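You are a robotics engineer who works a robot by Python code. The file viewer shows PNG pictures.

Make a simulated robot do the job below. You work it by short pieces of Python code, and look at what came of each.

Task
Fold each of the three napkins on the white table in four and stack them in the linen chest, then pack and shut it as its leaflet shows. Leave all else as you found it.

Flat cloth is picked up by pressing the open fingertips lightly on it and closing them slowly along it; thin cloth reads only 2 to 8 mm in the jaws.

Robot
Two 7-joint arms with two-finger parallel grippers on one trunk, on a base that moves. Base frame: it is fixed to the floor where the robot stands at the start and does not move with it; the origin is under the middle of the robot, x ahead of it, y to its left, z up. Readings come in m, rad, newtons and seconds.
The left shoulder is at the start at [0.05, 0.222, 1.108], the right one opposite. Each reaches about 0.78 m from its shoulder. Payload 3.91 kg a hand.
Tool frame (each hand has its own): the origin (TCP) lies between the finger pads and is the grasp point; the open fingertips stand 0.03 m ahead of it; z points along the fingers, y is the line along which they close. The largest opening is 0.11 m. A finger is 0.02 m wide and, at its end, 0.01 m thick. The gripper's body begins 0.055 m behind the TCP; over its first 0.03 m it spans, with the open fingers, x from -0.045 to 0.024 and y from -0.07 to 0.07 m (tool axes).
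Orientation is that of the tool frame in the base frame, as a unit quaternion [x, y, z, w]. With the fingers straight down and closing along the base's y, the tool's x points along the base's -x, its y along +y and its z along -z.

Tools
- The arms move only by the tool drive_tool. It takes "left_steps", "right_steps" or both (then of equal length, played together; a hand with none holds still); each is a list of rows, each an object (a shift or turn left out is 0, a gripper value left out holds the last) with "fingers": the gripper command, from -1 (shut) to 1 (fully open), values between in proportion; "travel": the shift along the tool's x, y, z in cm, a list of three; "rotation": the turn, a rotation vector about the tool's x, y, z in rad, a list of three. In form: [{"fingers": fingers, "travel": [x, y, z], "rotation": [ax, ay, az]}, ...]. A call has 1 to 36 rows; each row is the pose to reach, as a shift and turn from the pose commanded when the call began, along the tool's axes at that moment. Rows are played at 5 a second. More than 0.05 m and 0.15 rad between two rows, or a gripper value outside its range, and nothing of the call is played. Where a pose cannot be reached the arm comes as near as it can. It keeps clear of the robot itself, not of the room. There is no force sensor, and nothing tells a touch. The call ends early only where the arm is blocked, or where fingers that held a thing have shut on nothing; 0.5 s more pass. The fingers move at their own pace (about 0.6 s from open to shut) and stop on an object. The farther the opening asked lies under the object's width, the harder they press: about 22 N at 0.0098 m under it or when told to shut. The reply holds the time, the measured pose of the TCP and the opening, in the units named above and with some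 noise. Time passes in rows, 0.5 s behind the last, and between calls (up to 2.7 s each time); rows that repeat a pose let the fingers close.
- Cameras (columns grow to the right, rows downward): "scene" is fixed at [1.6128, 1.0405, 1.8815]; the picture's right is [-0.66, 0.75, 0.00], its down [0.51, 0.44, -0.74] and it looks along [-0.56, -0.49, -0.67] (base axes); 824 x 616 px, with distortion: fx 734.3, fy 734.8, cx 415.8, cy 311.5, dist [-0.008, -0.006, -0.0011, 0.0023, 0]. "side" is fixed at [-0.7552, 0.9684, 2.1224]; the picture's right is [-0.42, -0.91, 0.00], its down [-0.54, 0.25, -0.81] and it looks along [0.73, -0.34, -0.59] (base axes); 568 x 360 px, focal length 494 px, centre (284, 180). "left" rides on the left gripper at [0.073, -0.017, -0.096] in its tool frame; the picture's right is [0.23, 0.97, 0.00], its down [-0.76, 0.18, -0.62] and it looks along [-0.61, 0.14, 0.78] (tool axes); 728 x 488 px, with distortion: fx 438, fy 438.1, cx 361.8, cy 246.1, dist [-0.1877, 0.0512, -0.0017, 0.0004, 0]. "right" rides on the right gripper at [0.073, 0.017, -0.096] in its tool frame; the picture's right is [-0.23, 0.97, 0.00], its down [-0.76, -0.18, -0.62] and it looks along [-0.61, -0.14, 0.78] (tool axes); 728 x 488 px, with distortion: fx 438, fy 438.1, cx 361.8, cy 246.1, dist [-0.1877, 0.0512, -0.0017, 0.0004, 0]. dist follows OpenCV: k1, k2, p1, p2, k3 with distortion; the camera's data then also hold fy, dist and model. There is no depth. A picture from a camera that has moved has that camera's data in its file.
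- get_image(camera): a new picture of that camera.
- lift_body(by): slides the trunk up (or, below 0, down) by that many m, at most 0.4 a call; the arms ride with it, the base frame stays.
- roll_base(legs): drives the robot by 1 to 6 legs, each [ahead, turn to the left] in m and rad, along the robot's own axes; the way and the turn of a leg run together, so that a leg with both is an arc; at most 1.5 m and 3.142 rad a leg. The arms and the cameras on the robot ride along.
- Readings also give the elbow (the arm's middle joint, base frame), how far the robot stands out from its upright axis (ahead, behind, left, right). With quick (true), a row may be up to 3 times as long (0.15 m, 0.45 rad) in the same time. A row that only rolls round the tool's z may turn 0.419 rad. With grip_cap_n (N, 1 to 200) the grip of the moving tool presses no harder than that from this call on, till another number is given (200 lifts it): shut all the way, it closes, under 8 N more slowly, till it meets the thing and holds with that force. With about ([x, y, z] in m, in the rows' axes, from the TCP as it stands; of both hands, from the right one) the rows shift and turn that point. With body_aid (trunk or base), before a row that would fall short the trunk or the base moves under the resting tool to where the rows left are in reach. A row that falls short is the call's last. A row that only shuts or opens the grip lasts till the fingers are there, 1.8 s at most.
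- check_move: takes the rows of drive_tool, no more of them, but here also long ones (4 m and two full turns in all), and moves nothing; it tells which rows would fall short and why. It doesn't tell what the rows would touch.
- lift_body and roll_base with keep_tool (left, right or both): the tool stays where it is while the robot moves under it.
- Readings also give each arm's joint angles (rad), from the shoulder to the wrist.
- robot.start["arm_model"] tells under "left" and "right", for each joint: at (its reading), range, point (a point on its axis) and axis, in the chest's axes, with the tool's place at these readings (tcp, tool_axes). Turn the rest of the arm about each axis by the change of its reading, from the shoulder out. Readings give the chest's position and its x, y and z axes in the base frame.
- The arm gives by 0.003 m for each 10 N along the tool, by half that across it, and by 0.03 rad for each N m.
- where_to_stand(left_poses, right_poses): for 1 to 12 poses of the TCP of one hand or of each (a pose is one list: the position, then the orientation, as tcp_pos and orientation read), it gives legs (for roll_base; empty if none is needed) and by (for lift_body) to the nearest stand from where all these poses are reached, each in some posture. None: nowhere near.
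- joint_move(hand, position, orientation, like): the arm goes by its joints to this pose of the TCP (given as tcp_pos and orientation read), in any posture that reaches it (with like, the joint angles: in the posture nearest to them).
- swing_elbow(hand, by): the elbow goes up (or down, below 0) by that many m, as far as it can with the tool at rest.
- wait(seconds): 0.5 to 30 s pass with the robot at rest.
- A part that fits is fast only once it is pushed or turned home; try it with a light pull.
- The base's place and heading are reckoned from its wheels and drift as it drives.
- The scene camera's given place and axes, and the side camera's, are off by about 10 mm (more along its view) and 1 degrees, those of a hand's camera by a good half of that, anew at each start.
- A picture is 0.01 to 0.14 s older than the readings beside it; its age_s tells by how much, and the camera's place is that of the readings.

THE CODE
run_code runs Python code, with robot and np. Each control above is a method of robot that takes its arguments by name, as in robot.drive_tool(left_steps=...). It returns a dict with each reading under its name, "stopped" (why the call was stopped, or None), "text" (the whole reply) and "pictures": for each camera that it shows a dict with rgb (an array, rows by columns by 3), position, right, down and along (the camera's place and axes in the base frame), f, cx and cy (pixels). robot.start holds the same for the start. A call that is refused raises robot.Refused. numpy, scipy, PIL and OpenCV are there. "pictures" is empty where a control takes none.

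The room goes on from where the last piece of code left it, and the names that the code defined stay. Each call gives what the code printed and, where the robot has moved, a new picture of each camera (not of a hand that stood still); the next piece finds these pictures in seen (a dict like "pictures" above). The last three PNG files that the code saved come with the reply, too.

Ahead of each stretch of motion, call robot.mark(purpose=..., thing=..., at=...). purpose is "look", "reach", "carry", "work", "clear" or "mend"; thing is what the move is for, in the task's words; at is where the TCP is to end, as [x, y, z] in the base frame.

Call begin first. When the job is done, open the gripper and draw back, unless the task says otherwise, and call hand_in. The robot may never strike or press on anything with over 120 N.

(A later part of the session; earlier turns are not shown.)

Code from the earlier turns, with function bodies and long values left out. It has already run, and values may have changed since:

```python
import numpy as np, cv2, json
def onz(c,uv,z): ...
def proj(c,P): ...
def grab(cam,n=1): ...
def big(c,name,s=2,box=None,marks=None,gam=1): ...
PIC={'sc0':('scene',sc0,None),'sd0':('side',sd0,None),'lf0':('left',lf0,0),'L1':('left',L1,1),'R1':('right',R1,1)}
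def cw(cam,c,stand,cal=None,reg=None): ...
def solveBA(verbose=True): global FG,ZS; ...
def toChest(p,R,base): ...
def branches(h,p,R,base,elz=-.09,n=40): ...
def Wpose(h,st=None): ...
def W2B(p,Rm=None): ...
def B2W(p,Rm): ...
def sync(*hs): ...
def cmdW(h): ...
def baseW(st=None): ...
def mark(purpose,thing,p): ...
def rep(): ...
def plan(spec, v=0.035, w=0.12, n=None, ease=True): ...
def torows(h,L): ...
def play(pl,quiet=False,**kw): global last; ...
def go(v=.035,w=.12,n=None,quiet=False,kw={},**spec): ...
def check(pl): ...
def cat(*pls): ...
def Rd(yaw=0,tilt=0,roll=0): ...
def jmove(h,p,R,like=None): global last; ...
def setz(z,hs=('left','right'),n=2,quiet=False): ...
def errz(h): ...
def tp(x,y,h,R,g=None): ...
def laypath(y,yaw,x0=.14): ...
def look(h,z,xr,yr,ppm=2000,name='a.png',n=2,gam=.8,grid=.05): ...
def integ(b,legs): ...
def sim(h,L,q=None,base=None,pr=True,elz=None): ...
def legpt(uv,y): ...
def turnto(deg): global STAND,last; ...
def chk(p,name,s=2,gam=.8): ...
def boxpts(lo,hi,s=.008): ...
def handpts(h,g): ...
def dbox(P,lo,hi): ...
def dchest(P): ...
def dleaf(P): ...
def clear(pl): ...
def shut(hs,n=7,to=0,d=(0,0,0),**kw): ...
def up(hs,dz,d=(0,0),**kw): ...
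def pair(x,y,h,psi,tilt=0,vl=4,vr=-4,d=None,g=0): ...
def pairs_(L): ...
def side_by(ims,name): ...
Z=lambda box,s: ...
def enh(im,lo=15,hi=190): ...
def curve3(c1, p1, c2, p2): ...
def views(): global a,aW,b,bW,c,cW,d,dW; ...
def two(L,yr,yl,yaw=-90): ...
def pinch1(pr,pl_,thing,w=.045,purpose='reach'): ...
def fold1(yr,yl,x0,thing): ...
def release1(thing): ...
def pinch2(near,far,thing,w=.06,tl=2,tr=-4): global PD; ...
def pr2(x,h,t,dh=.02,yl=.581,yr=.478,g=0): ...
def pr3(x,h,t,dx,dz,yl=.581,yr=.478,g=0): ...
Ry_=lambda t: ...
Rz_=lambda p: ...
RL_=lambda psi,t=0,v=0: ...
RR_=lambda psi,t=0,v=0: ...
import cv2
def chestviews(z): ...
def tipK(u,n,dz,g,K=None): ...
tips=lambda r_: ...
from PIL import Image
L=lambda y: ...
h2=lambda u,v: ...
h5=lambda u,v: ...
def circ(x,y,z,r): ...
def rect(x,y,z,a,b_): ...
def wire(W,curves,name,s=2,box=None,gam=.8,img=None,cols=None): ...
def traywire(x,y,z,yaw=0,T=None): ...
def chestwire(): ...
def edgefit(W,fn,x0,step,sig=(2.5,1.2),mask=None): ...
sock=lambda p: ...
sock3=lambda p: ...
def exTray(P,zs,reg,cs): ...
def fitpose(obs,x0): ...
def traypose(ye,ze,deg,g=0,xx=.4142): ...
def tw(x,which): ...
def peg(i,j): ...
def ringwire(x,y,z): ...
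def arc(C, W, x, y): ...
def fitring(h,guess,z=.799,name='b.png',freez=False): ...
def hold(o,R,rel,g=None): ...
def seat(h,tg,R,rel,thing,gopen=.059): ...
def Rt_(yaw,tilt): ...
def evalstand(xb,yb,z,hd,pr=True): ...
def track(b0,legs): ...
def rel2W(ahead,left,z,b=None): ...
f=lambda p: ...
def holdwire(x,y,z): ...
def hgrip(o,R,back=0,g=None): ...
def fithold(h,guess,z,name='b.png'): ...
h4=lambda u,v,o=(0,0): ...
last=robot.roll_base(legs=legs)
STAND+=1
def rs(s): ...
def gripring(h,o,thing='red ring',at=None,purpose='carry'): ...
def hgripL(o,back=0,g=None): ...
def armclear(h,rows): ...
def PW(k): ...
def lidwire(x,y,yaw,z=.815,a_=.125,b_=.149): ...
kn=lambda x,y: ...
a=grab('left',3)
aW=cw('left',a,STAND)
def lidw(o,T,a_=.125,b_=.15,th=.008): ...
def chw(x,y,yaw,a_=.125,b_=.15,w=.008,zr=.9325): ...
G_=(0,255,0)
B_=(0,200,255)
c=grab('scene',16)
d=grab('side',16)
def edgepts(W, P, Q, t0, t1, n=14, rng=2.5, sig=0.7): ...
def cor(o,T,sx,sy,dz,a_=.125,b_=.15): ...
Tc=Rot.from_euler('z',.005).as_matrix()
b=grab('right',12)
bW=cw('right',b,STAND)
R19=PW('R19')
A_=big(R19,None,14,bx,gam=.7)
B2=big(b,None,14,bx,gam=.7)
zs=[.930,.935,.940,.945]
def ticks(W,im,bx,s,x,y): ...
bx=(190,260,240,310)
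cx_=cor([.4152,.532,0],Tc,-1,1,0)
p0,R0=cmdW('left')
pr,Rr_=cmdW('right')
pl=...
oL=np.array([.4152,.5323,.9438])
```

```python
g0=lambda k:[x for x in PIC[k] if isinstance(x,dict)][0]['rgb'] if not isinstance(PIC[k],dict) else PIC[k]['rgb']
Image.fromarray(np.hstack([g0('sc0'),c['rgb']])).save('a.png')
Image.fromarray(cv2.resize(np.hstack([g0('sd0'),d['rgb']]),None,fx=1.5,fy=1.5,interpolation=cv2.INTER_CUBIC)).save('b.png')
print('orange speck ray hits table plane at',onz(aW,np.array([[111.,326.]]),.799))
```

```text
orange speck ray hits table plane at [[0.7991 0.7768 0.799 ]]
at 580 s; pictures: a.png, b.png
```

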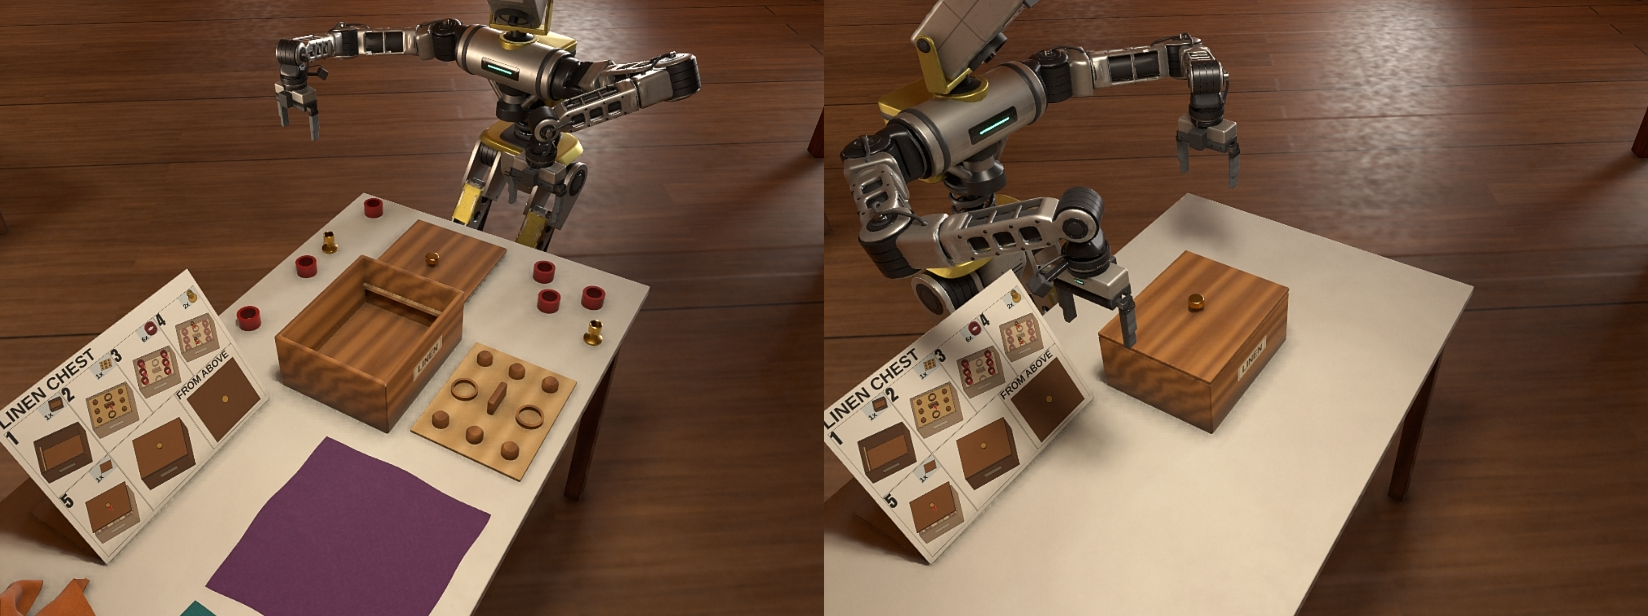

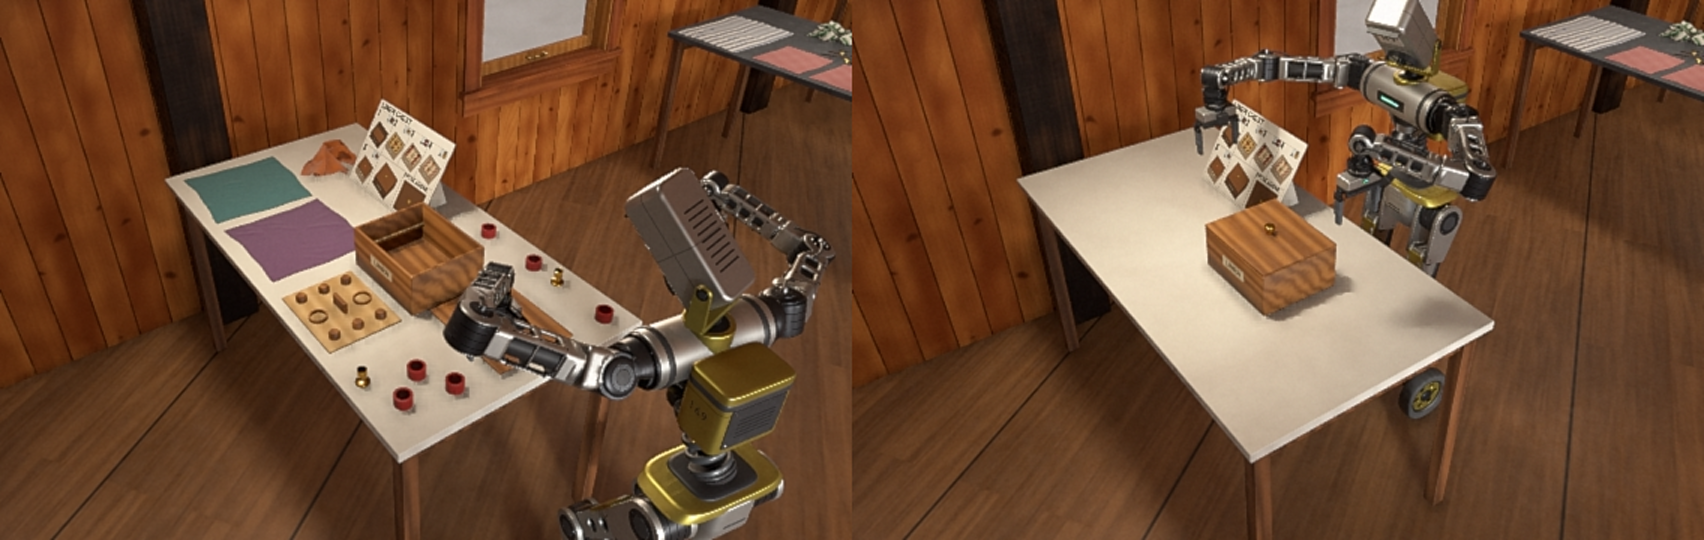

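Request:
hand_in()

```text
Handed in.
```

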